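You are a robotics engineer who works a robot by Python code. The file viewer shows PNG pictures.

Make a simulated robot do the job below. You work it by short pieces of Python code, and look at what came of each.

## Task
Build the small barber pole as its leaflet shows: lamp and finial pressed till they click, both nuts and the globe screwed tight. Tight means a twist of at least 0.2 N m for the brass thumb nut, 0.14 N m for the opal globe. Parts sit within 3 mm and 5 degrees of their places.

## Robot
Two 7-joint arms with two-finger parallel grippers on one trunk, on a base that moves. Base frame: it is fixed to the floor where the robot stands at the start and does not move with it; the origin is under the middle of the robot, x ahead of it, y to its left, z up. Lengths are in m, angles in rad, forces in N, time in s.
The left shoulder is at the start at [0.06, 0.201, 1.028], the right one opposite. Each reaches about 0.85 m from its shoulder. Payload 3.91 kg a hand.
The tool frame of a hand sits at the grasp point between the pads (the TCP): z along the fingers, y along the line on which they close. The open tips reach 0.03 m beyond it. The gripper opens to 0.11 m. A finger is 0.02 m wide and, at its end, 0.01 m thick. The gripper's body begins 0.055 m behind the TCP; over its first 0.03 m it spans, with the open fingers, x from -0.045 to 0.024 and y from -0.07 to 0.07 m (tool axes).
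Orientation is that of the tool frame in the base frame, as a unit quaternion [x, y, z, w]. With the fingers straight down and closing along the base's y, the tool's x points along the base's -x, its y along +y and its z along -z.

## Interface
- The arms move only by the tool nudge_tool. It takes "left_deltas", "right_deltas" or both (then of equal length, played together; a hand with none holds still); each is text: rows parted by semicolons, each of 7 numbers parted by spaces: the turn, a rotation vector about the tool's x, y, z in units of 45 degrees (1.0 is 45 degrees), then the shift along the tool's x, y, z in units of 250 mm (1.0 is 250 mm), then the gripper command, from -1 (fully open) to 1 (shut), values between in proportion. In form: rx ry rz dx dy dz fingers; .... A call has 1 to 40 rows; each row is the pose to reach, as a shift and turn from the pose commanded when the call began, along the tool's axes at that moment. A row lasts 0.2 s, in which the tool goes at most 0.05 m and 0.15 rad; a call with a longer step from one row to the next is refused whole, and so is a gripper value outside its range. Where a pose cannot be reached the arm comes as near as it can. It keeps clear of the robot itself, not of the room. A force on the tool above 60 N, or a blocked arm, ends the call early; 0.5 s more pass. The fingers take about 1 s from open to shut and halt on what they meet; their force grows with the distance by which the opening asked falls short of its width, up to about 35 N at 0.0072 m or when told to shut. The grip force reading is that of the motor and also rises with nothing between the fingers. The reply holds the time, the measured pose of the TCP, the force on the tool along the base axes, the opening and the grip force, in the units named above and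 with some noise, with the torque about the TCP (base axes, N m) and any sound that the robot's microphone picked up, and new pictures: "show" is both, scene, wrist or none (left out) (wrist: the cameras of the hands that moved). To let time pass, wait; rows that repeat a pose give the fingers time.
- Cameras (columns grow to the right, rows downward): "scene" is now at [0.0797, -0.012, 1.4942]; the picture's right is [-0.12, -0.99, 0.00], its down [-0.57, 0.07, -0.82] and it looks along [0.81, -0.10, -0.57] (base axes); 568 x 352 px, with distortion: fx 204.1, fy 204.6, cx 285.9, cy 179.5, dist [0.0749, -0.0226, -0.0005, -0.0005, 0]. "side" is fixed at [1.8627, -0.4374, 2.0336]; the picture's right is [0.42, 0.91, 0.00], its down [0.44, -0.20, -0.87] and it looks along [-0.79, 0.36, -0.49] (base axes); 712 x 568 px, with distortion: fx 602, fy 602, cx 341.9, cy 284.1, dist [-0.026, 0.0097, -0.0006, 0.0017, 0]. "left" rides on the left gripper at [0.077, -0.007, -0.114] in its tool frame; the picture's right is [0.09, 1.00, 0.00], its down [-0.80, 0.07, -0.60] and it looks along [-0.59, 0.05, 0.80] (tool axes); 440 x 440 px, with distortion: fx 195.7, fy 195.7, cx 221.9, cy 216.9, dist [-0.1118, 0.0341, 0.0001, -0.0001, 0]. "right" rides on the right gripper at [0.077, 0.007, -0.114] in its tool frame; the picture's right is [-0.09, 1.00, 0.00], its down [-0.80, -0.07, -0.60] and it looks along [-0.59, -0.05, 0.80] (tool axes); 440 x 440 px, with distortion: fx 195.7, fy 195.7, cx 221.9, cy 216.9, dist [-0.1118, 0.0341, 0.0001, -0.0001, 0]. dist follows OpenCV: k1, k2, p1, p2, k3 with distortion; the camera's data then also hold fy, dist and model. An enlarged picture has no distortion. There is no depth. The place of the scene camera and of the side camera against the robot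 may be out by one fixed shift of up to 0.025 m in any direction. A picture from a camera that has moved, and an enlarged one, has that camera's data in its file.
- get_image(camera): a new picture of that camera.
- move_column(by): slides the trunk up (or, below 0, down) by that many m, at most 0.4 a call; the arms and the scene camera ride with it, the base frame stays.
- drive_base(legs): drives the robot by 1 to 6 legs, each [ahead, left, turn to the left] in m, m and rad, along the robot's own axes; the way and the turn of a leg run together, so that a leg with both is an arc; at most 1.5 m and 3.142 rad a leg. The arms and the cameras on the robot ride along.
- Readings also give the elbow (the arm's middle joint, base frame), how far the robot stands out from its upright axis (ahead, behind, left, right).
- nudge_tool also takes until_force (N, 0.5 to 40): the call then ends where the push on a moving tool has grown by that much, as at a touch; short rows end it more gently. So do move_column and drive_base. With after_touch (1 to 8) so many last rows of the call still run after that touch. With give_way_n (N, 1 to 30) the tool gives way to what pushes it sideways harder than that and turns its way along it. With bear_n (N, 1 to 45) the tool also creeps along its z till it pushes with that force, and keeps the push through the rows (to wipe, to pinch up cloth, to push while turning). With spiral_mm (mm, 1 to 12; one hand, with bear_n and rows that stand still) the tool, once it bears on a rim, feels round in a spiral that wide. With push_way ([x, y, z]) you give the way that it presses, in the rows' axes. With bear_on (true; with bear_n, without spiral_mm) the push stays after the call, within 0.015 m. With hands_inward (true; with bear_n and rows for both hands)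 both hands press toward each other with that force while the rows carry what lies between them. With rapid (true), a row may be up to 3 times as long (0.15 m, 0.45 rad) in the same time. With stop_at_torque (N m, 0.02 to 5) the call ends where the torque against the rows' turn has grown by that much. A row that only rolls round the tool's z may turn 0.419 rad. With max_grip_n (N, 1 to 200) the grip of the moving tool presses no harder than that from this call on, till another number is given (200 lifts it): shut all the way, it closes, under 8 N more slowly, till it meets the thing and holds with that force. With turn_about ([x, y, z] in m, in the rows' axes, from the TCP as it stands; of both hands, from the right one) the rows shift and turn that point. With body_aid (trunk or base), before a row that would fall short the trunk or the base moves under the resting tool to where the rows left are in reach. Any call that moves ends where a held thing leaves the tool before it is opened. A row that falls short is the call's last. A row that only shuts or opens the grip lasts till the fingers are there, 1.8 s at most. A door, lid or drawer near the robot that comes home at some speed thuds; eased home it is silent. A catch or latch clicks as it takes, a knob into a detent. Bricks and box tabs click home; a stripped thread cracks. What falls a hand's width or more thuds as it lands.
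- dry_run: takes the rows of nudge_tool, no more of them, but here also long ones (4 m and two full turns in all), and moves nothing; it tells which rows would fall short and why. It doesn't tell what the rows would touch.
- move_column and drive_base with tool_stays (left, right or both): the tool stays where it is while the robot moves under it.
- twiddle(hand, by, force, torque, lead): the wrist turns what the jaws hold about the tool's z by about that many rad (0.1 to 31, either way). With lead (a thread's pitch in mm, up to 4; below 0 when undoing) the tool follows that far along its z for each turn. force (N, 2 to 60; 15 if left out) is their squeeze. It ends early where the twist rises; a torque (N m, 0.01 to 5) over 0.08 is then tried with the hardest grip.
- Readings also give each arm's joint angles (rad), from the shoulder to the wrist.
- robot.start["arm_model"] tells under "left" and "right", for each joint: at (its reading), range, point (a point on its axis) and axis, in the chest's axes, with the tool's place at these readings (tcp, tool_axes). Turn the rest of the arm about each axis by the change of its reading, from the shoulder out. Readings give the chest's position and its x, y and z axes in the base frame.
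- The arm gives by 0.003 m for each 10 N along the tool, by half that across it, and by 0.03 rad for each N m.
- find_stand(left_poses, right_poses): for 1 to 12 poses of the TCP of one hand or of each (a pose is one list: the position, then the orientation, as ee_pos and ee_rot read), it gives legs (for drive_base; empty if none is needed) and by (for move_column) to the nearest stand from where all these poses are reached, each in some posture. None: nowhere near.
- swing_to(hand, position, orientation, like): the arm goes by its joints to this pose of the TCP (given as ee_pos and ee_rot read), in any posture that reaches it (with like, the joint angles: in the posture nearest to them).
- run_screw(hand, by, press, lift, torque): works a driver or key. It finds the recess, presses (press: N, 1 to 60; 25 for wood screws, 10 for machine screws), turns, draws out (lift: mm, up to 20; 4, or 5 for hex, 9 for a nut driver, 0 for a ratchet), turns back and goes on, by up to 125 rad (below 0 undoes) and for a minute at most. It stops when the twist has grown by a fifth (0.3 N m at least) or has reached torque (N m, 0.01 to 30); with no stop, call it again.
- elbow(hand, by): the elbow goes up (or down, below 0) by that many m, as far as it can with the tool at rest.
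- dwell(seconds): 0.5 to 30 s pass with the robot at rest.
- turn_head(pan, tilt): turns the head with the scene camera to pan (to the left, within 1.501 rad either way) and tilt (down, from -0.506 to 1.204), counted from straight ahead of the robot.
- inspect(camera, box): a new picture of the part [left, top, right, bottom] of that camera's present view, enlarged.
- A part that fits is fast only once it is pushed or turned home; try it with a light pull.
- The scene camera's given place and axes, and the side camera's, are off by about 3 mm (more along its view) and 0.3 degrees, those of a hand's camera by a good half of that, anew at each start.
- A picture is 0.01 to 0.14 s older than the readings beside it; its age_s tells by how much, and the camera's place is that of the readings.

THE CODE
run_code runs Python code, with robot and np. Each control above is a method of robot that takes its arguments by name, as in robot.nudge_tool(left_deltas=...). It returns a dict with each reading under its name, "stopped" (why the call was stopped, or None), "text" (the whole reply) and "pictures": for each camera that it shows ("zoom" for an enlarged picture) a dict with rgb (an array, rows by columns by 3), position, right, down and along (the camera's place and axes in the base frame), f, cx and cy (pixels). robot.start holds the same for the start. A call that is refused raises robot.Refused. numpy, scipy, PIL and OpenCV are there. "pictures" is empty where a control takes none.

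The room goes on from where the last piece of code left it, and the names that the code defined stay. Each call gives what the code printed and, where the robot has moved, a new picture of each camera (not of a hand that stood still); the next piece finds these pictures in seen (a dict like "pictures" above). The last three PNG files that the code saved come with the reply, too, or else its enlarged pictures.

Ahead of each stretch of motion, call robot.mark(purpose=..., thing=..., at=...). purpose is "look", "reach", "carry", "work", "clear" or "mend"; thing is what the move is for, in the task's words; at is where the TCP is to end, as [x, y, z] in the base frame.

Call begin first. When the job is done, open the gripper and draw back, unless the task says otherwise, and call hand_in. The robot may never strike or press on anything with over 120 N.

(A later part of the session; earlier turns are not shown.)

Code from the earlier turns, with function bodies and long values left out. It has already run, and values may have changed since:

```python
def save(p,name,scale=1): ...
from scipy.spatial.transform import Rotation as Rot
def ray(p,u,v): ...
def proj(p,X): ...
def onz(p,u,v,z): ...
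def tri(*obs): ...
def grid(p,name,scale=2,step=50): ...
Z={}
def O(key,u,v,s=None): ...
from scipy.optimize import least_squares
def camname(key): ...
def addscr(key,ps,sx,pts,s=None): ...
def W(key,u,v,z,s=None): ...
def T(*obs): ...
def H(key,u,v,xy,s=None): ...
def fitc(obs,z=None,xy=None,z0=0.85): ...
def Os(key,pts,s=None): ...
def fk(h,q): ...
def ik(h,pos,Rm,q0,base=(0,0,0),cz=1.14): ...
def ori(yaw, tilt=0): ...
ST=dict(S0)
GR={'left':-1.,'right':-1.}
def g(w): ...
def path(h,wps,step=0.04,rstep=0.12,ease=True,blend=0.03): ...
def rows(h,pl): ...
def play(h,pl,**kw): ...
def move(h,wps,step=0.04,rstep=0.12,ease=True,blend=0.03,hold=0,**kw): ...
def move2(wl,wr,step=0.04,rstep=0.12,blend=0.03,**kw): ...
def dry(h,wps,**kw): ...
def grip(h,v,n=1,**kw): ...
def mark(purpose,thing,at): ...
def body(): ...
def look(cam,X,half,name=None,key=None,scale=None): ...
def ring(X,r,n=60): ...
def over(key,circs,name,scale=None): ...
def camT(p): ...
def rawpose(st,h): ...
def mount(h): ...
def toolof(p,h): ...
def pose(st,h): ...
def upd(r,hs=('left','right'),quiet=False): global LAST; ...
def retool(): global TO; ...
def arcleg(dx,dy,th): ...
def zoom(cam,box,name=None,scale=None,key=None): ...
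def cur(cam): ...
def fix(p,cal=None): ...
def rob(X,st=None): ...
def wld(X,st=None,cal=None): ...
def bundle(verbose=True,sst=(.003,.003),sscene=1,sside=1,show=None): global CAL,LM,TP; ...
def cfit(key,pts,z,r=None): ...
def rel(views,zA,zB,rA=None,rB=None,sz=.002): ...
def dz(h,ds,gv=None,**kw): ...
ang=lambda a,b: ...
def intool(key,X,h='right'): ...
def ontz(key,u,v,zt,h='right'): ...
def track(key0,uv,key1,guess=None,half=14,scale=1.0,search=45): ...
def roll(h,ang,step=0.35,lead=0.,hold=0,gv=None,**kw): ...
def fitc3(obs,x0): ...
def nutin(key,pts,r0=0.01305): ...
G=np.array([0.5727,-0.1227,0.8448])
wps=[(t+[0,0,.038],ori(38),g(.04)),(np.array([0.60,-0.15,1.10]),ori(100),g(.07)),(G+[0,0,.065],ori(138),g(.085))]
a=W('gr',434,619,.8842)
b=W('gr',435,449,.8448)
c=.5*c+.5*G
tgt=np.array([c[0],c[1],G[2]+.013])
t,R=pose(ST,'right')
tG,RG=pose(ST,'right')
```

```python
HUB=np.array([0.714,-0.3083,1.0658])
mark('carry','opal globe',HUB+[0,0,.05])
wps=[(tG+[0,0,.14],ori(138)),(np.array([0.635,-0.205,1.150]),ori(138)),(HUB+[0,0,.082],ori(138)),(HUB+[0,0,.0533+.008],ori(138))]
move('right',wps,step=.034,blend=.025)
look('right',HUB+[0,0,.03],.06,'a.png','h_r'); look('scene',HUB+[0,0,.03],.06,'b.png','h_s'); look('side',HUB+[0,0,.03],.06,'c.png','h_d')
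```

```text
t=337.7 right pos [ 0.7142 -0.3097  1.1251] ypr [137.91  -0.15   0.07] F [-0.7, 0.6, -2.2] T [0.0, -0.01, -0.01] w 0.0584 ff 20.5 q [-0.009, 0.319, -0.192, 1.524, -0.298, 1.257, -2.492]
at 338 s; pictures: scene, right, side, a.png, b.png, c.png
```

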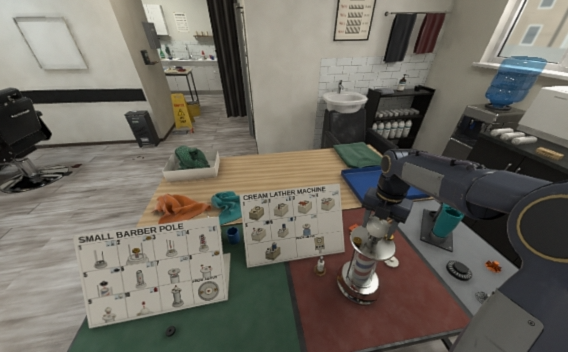

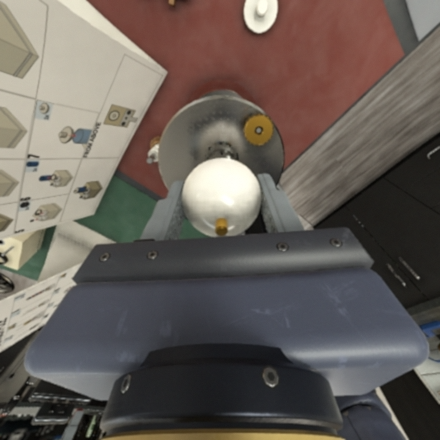

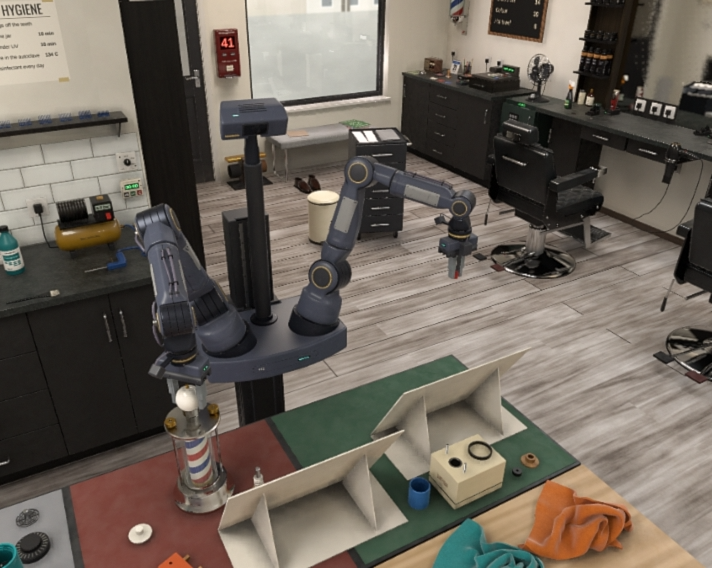

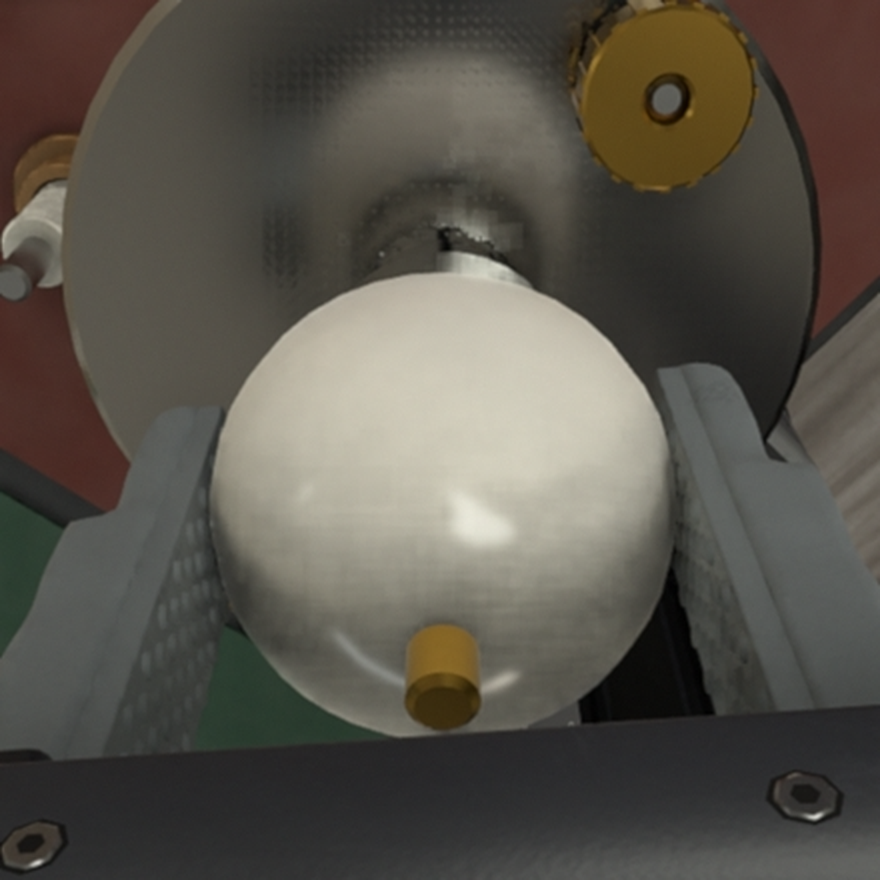

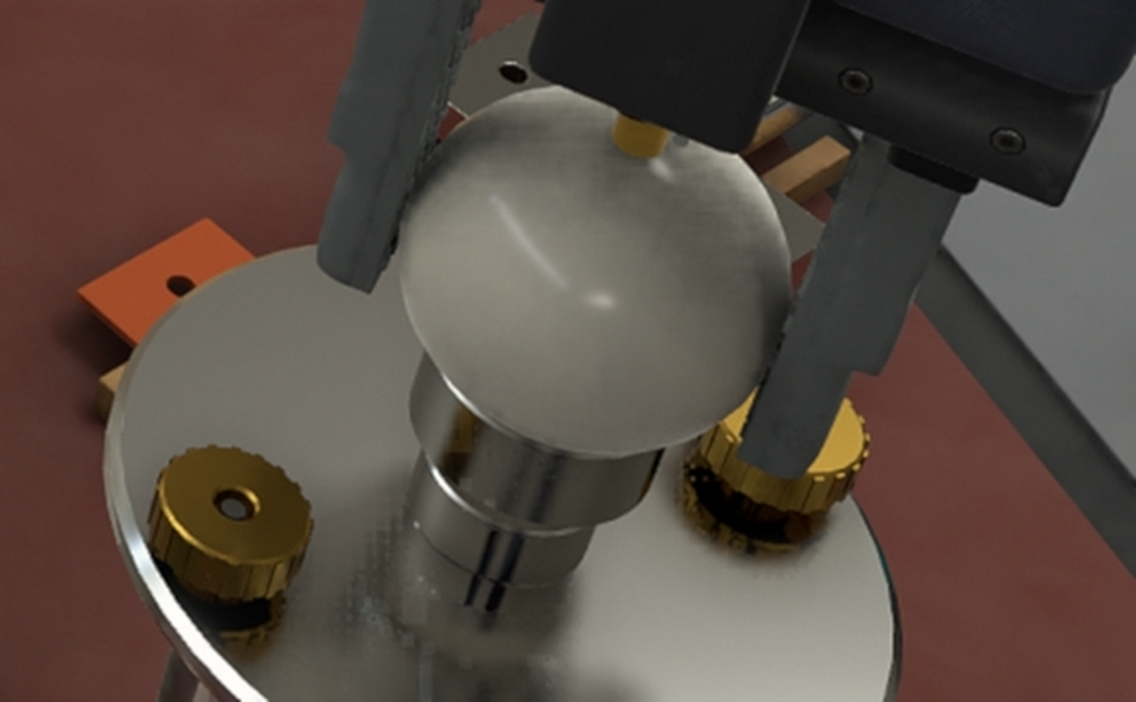

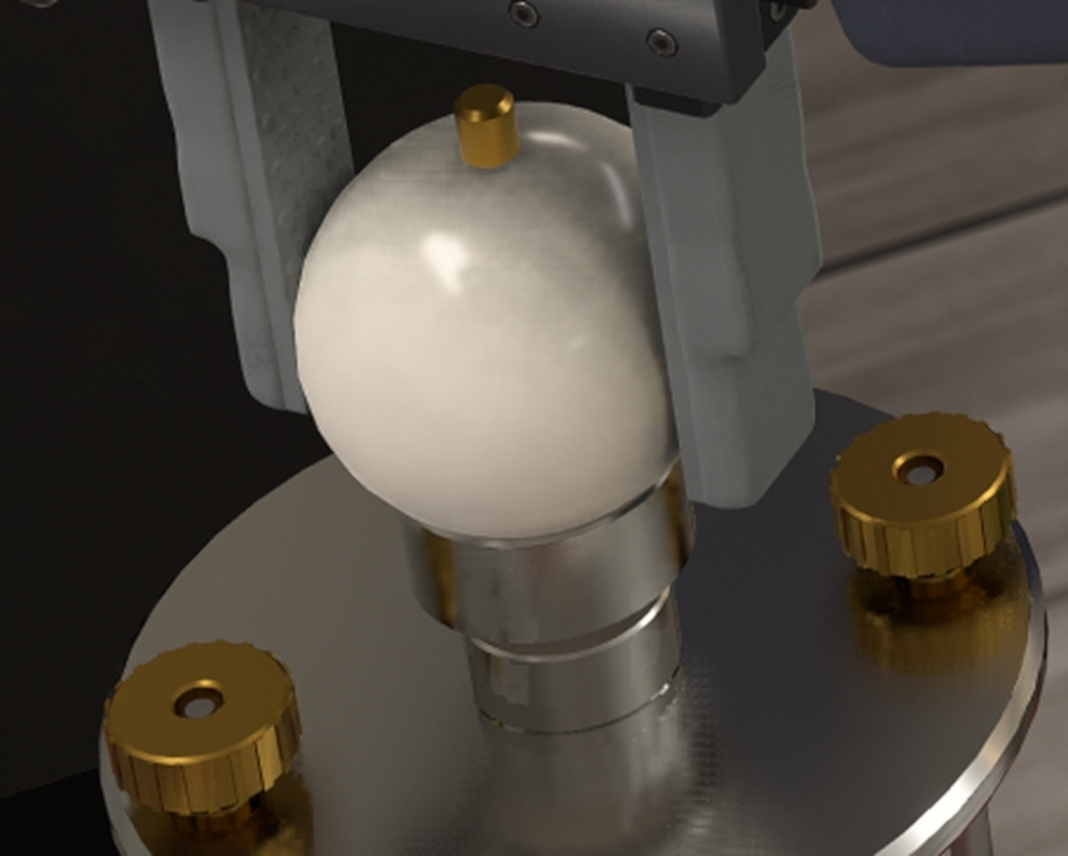

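```python
look('scene',HUB+[0,0,.003],.03,'b.png','h_s2'); look('side',HUB+[0,0,.003],.03,'c.png','h_d2')
```

```text
at 338 s; pictures: b.png, c.png
```

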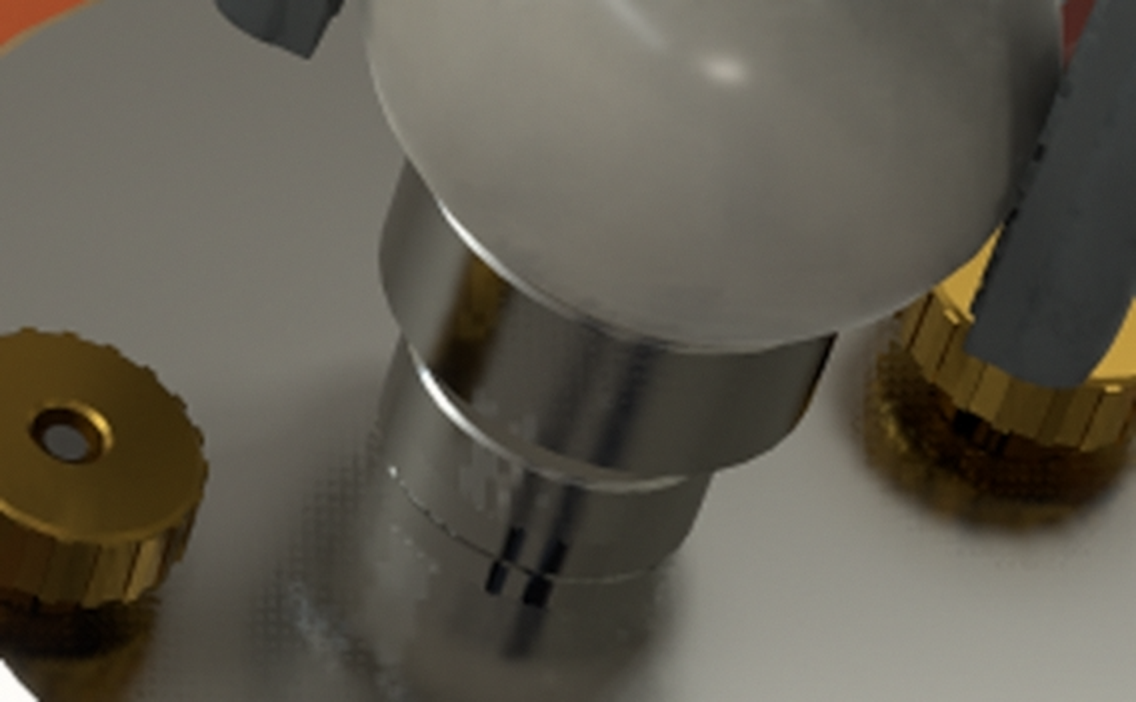

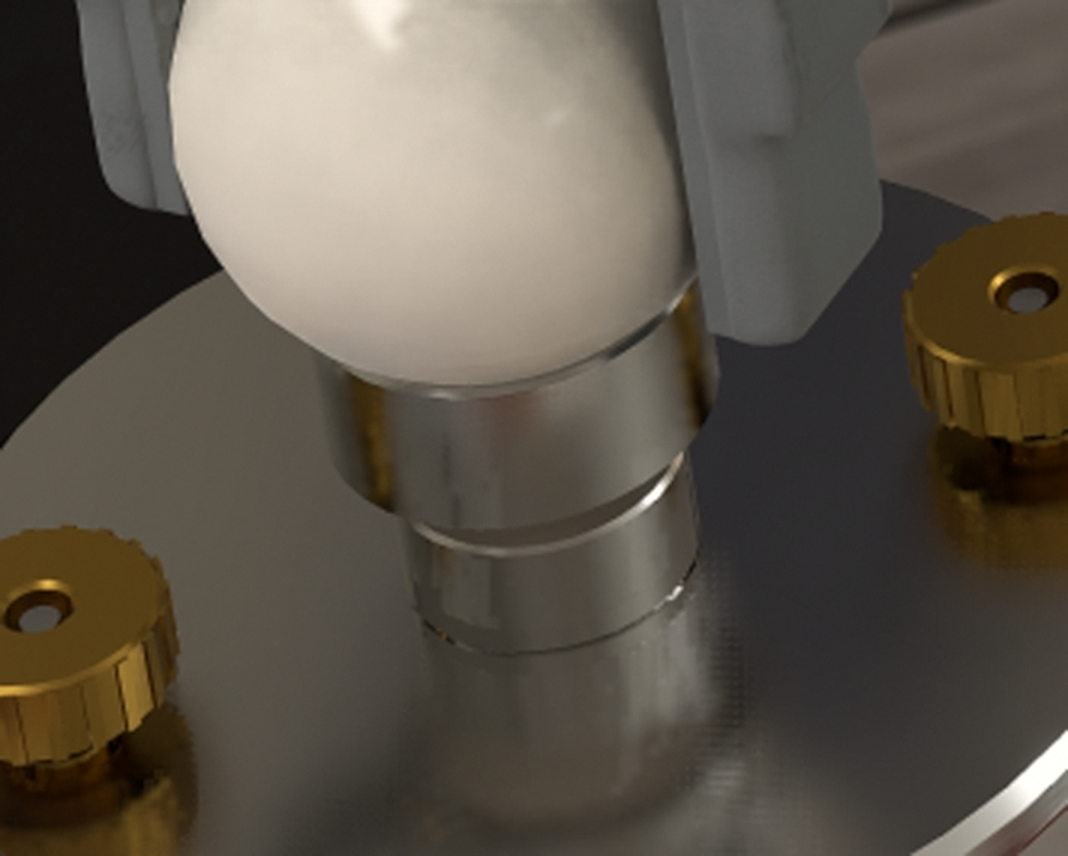

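```python
col=[O('h_s2',*p) for p in [(379,262),(398,328),(462,405),(540,451),(630,472),(715,471),(770,447),(800,418)]]+[O('h_d2',*p) for p in [(333,462),(365,497),(402,516),(470,529),(530,526),(600,504),(660,471),(700,432),(718,385)]]
hub=[O('h_s2',*p) for p in [(408,345),(428,388),(480,440),(560,480),(620,490),(680,485)]]+[O('h_d2',*p) for p in [(412,528),(450,546),(510,555),(570,546),(630,519),(668,484),(684,456)]]
print(fitc(col,z0=1.072)); print(fitc(hub,z0=1.066))
def sph(obs,c0,r=None):
    R=[ray(fix(p),u,v) for p,u,v in obs]
    f=lambda x:[np.linalg.norm(np.cross(x[:3]-o,d))-(r or x[3]) for o,d in R]
    o=least_squares(f,[*c0,.03],x_scale=.001); return o.x,round(np.sqrt(np.mean(o.fun**2))*1000,2)
so=[O('h_s',*p) for p in [(401,250),(420,340),(560,86),(480,110),(750,165),(788,260),(700,436),(600,452)]]+[O('h_d',*p) for p in [(295,320),(310,420),(350,478),(400,513),(500,538),(352,180),(420,125),(560,103),(625,122)]]
print(sph(so,(0.714,-.309,1.112)))
print(T(O('h_s',234,505),O('h_d',918,468)), W('h_d',198,701,1.0665))
t,R=pose(ST,'right'); print(t, ontz('h_r',442,707,-.0263,'right'), ontz('gr2',436,672,-.0263,'right'))
```

```text
(array([ 0.7142, -0.3086,  1.073 ,  0.0198]), np.float64(0.18))
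(array([ 0.7141, -0.3082,  1.0655,  0.0154]), np.float64(0.09))
(array([ 0.7145, -0.3088,  1.1147,  0.03  ]), np.float64(0.28))
(array([ 0.711 , -0.2558,  1.0661]), array([0.0003, 0.0003])) [ 0.7175 -0.3597  1.0665]
[ 0.7142 -0.3097  1.1251] [-0.0004  0.     -0.0263] [-0.0005  0.0001 -0.0263]
at 338 s; pictures: none, as the robot has not moved
```

```python
t,R=pose(ST,'right'); d=np.array([-.0002,.0005,0])
move('right',[(t+d+[0,0,-.003],R),(t+d+[0,0,-.018],R)],step=.002,ease=False,blend=0,until_force=3)
look('right',HUB+[0,0,.03],.06,'a.png','h_r'); look('scene',HUB+[0,0,.02],.05,'b.png','h_s'); look('side',HUB+[0,0,.03],.06,'c.png','h_d1')
```

```text
t=340.3 right pos [ 0.7138 -0.3077  1.1119] ypr [137.89  -0.17  -0.02] F [0.1, -1.3, -1.1] T [0.0, -0.02, -0.01] w 0.0584 ff 20.1 q [0.002, 0.333, -0.192, 1.553, -0.3, 1.213, -2.489]
  stopped: stopped in row 10 (right hand): the force on the tool changed by as much as was asked; the commanded pose now lies on the row's line, as far along as the tool got {'stopped in row 10 (right hand)': "the force on the tool changed by as much as was asked; the commanded pose now lies on the row's line, as far along as the tool got"}
at 340 s; pictures: scene, right, side, a.png, b.png, c.png
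```

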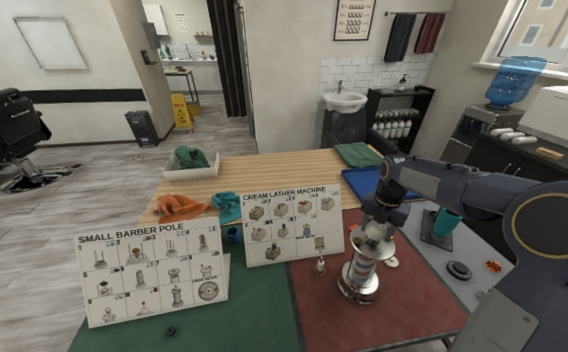

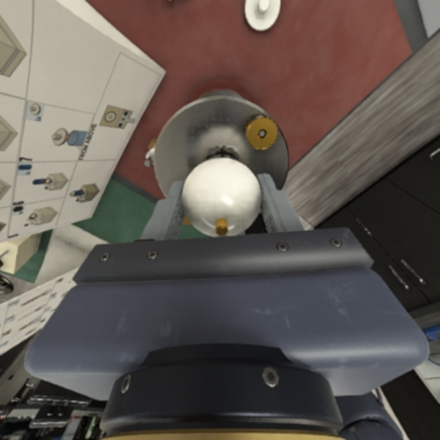

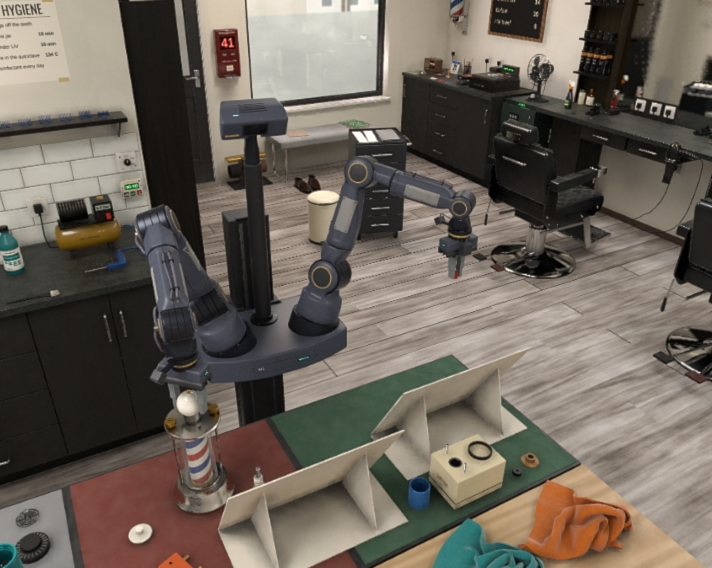

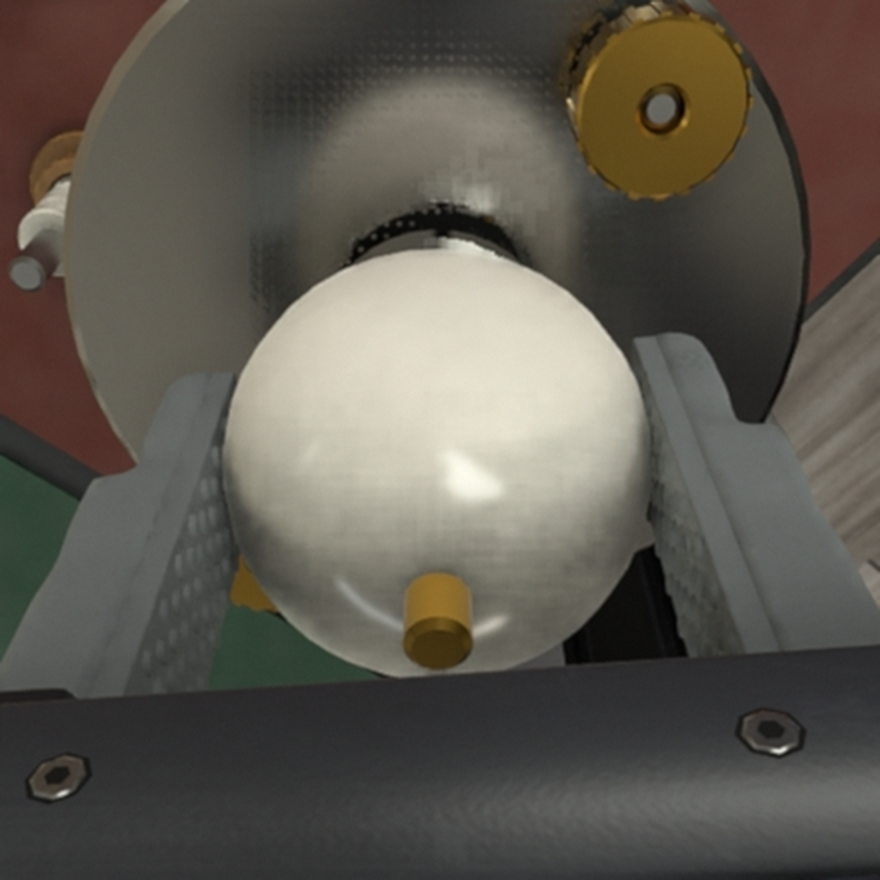

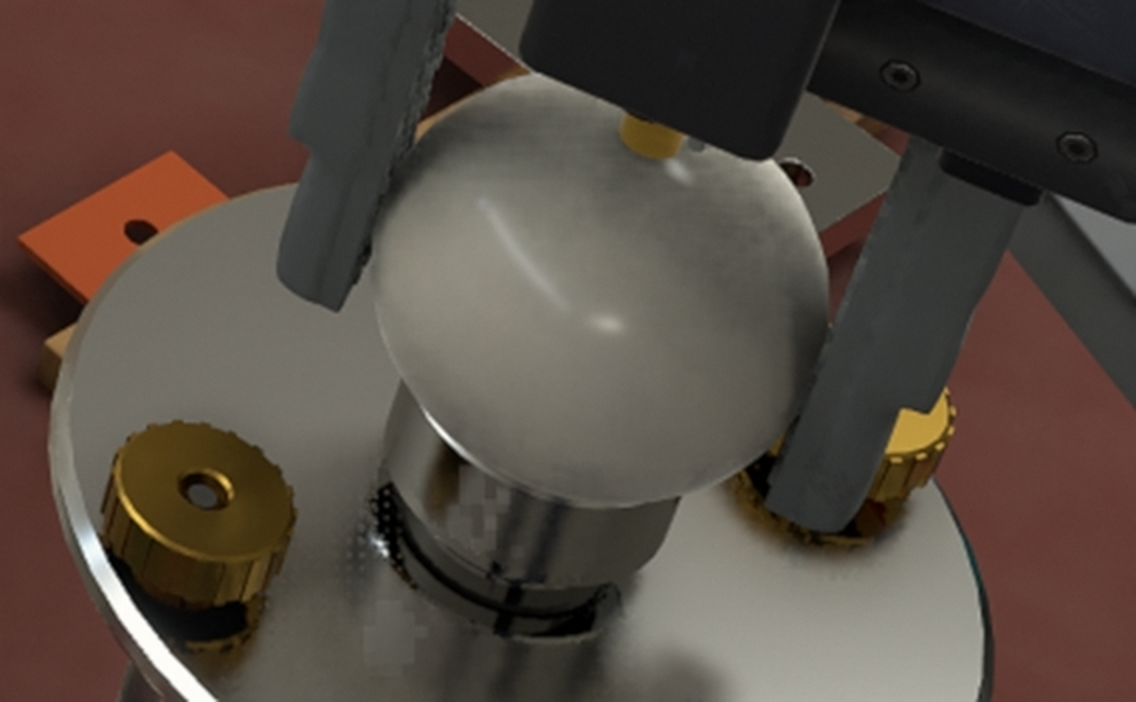

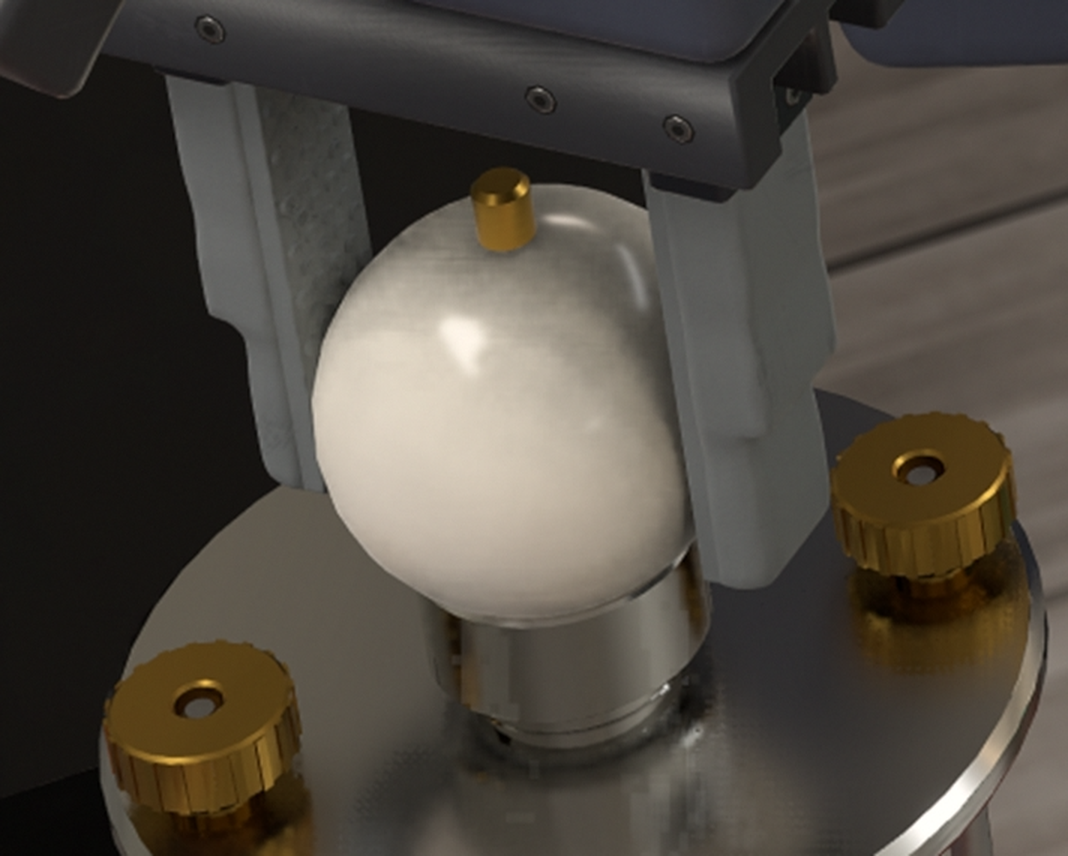

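```python
p0=H('h_d1',500,183,HUB[:2]); print(p0, H('h_d',484,100,(0.7145,-0.3088)))
mark('work','opal globe',HUB+[0,0,.043])
r=roll('right',3.6,step=.3,bear_n=2.5,stop_at_torque=.12)
print(r.get('heard'))
look('right',HUB+[0,0,.03],.06,'a.png','h_r'); look('scene',HUB+[0,0,.02],.05,'b.png','h_s'); look('side',HUB+[0,0,.03],.06,'c.png','h_d2')
```

```text
(np.float64(1.1381711534182846), np.float64(0.0003706408385477536)) (np.float64(1.1531850888725375), np.float64(0.0004354822207418293))
t=343.1 right pos [ 0.7143 -0.309   1.1109] ypr [-68.43  -0.04   0.  ] F [0.4, -2.0, 1.2] T [-0.03, -0.02, 0.02] w 0.0584 ff 20.3 q [-0.424, 0.419, -0.784, 1.557, -0.047, 1.173, 0.911]
None
at 343 s; pictures: scene, right, side, a.png, b.png, c.png
```

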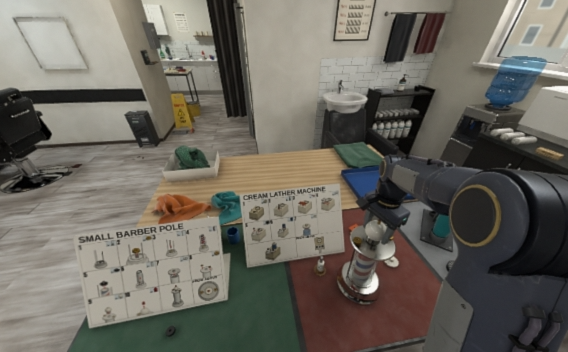

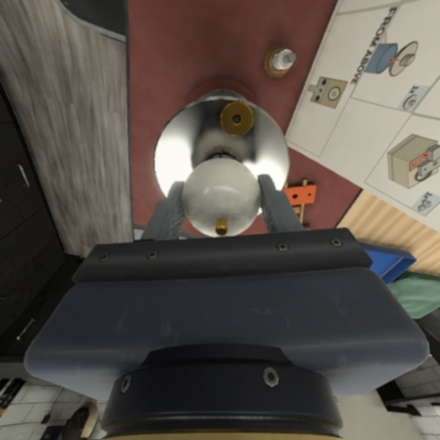

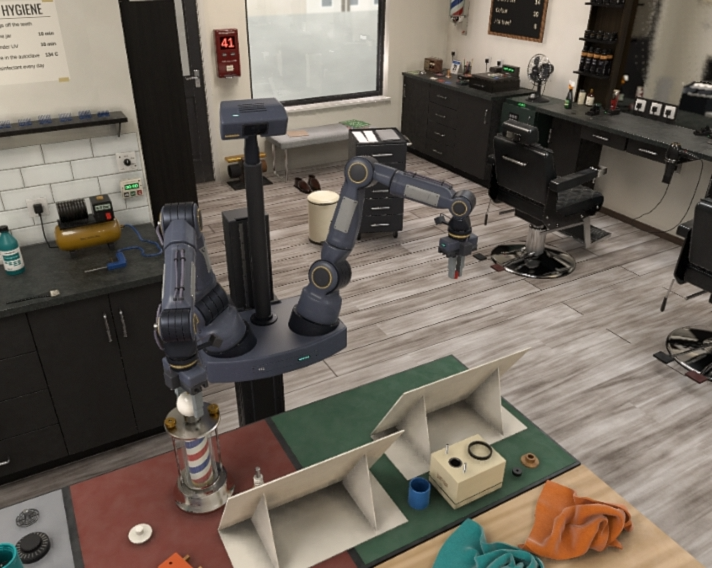

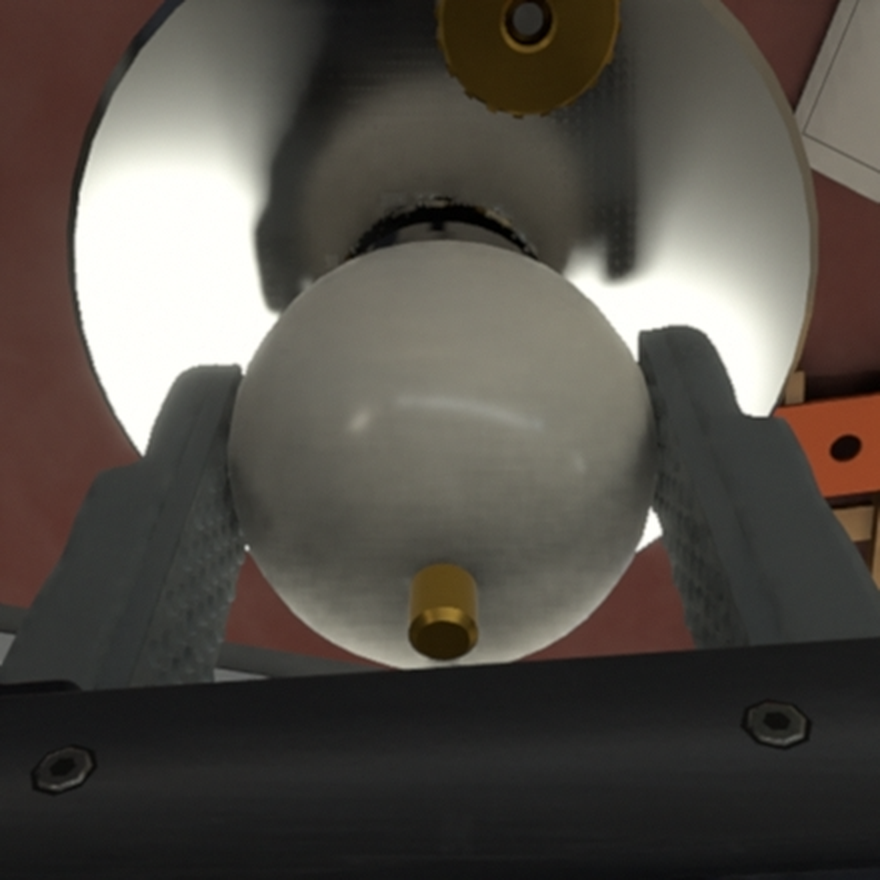

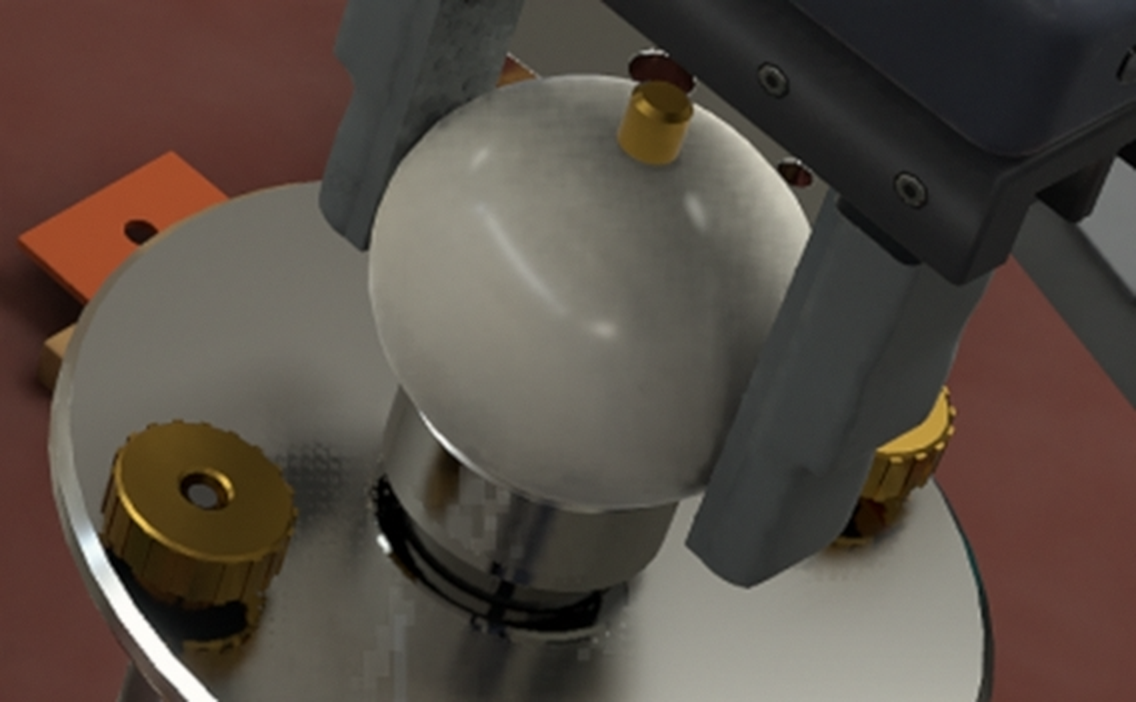

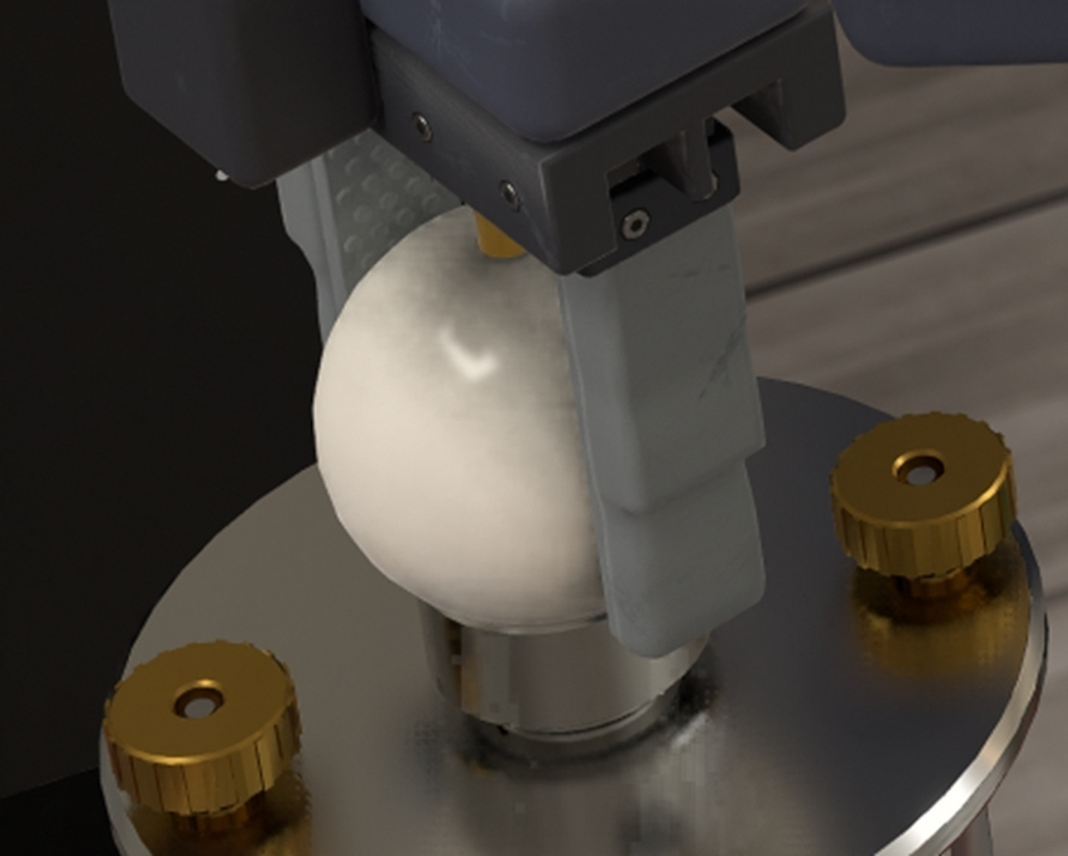

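```python
def edge(key,u,v0,v1,s=1.5):
    im=Z[key]['rgb'].astype(float); uu=int(u/s); col=im[int(v0/s):int(v1/s),uu-3:uu+4].mean(1); y=col[:,0]-col[:,2]
    m=(y[0]+y[-1])/2; i=np.where(y<m)[0][0]; return (int(v0/s)+i-1+(y[i-1]-m)/(y[i-1]-y[i]))*s
e1,e2=edge('h_d1',506,240,268),edge('h_d2',506,246,272); print(e1,e2,(e2-e1)*15/83*2*np.pi/3.6)
r=robot.twiddle(hand='right',by=22,force=15,torque=.19,lead=2); upd(r,['right']); GR['right']=g(ST['right_gripper_width']); print(r['text'][-500:])
look('right',HUB+[0,0,.03],.06,'a.png','h_r'); look('scene',HUB+[0,0,.02],.05,'b.png','h_s'); look('side',HUB+[0,0,.03],.06,'c.png','h_d3')
```

```text
249.84375 256.5557432432432 2.1171032795097644
t=382.9 right pos [ 0.7143 -0.308   1.105 ] ypr [-155.16   -0.6    -0.67] F [0.4, 0.2, -0.2] T [0.01, -0.03, 0.02] w 0.0735 ff 0.0 q [-0.663, 0.648, -1.274, 1.553, 0.328, 1.216, 2.128]
  stopped: the twist at the wrist rose to the torque asked for {'left_mean force': [0.03, 0.05, 0.02], 'right_mean force': [-0.48, -0.85, -0.41], 'fingers rolled': 14.556, 'strokes': 7}
ce: 0.0
right_joint angles: [-0.663, 0.648, -1.274, 1.553, 0.328, 1.216, 2.128]
right_elbow: [0.4692, -0.149, 1.4223]
trunk travel left (down, up): [-0.571, 0.019]
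robot x, y, heading: [0.2551, 0.0254, 0.0]
stands out: [0.564, 0.287, 0.577, 0.395]
chest position: [0.2536, 0.0269, 1.1273]
chest axes: [[1.0, -0.0006, -0.0014], [0.0006, 1.0, -0.0006], [0.0014, 0.0006, 1.0]]
head pan, tilt: [-0.119, 0.609]
fingers rolled: 14.556
strokes: 7
stopped: the twist at the wrist rose to the torque asked for
at 383 s; pictures: scene, right, side, a.png, b.png, c.png
```

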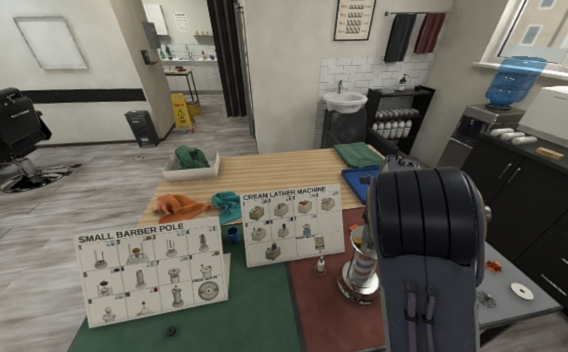

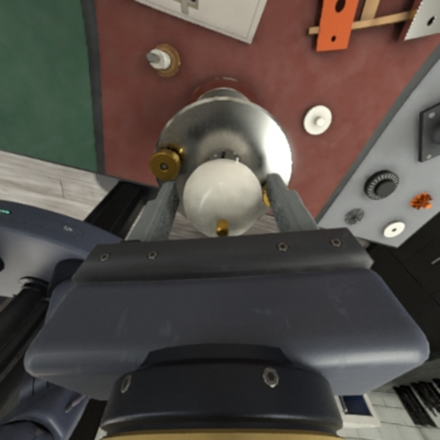

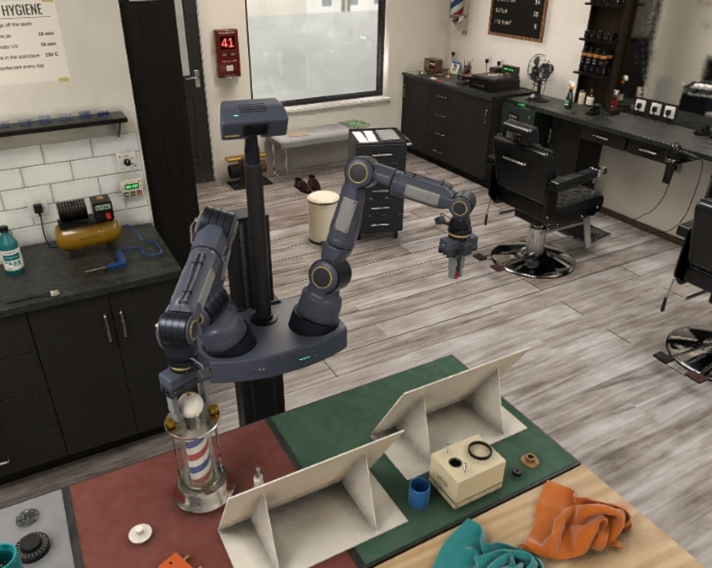

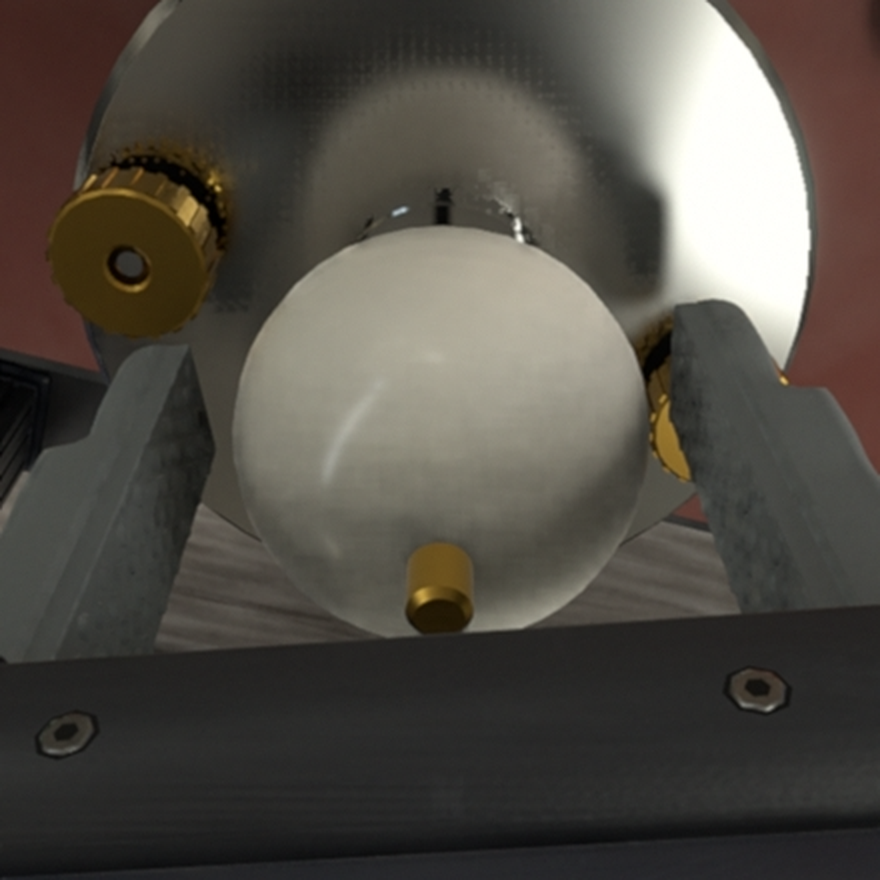

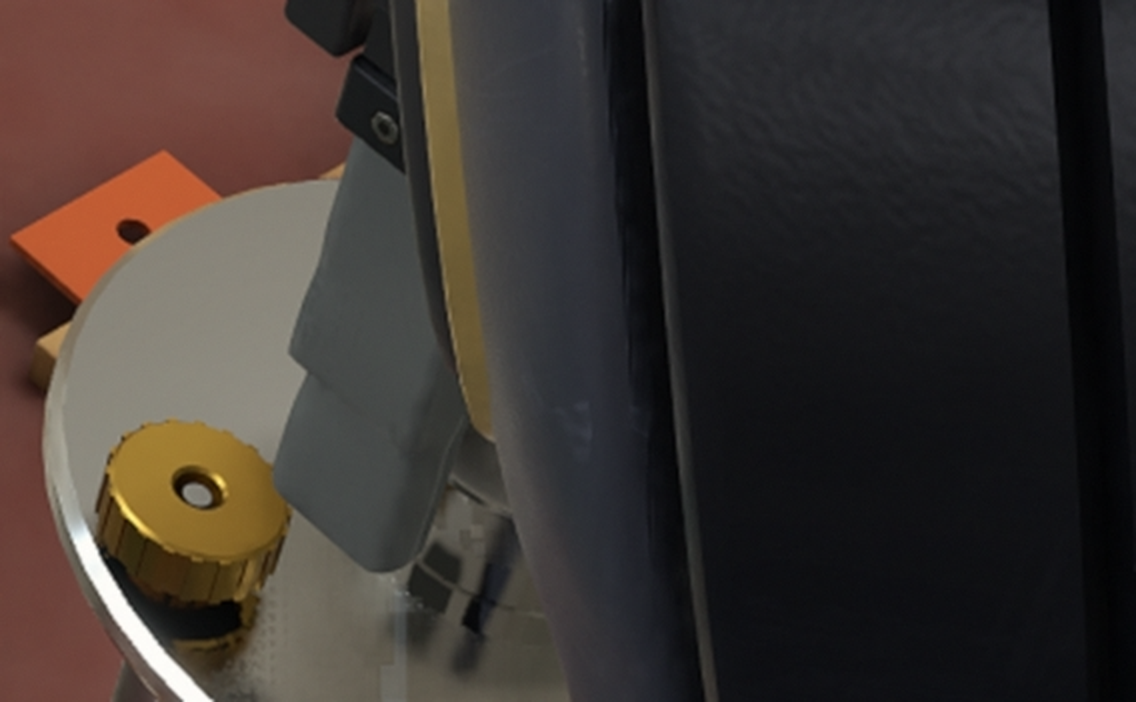

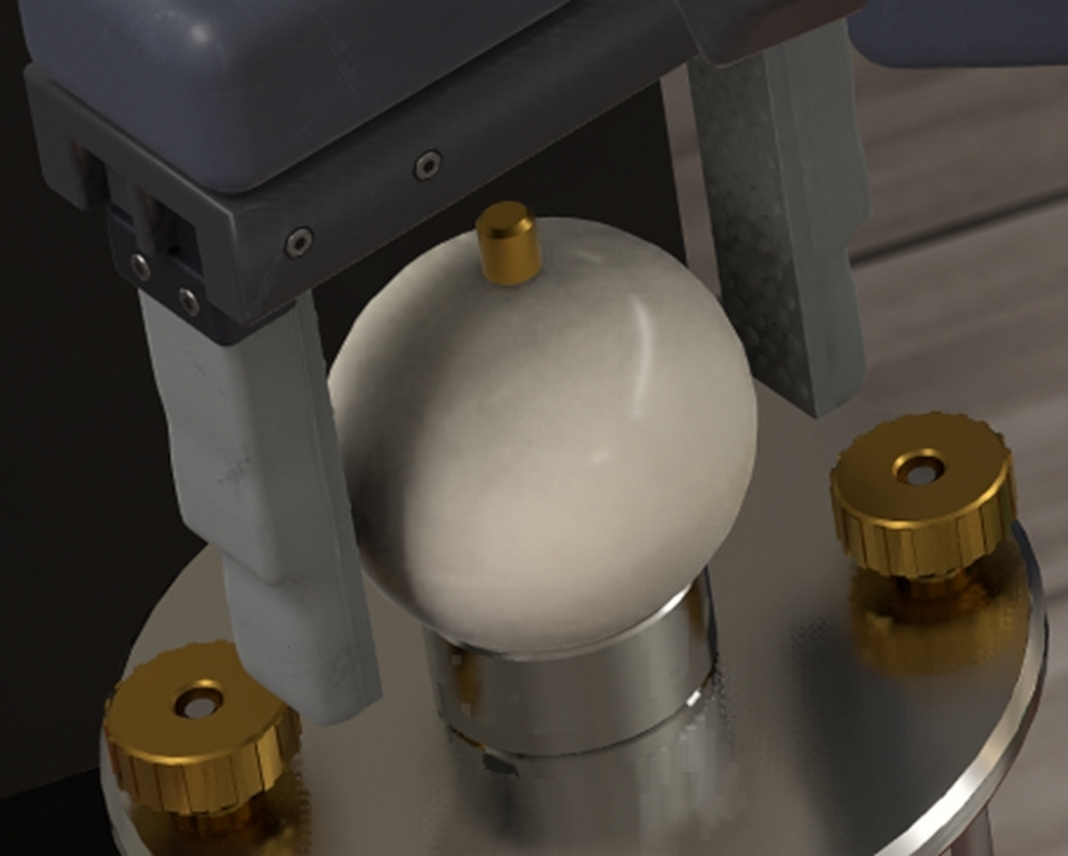

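```python
PIN=np.array([0.7141,-0.3082,H('h_d3',506,216,(0.7141,-0.3082))[0]]); print(PIN)
q=Rot.from_matrix(ori(-8)).as_quat()
print(robot.find_stand(left_poses=[[*map(float,PIN+[0,0,z]),*map(float,q)] for z in (.018,.08)])['text'])
for dy in (.2,.25,.3):
    dry('left',[(np.array([.66,.28,1.22]),ori(0)),(PIN+[0,dy,.08],ori(-8)),(PIN+[0,dy,.018],ori(-8))])
t,R=pose(ST,'left')
look('left',t+R@[0,0,.02],.03,'a.png','f_l'); look('side',t+R@[0,0,.02],.04,'b.png','f_d')
```

```text
[ 0.7141 -0.3082  1.1324]
legs: [[0.15, -0.225, 0.0]]
by: 0.0
20 rows: every row is in reach
19 rows: every row is in reach
18 rows: every row is in reach
at 383 s; pictures: scene, side, a.png, b.png
```

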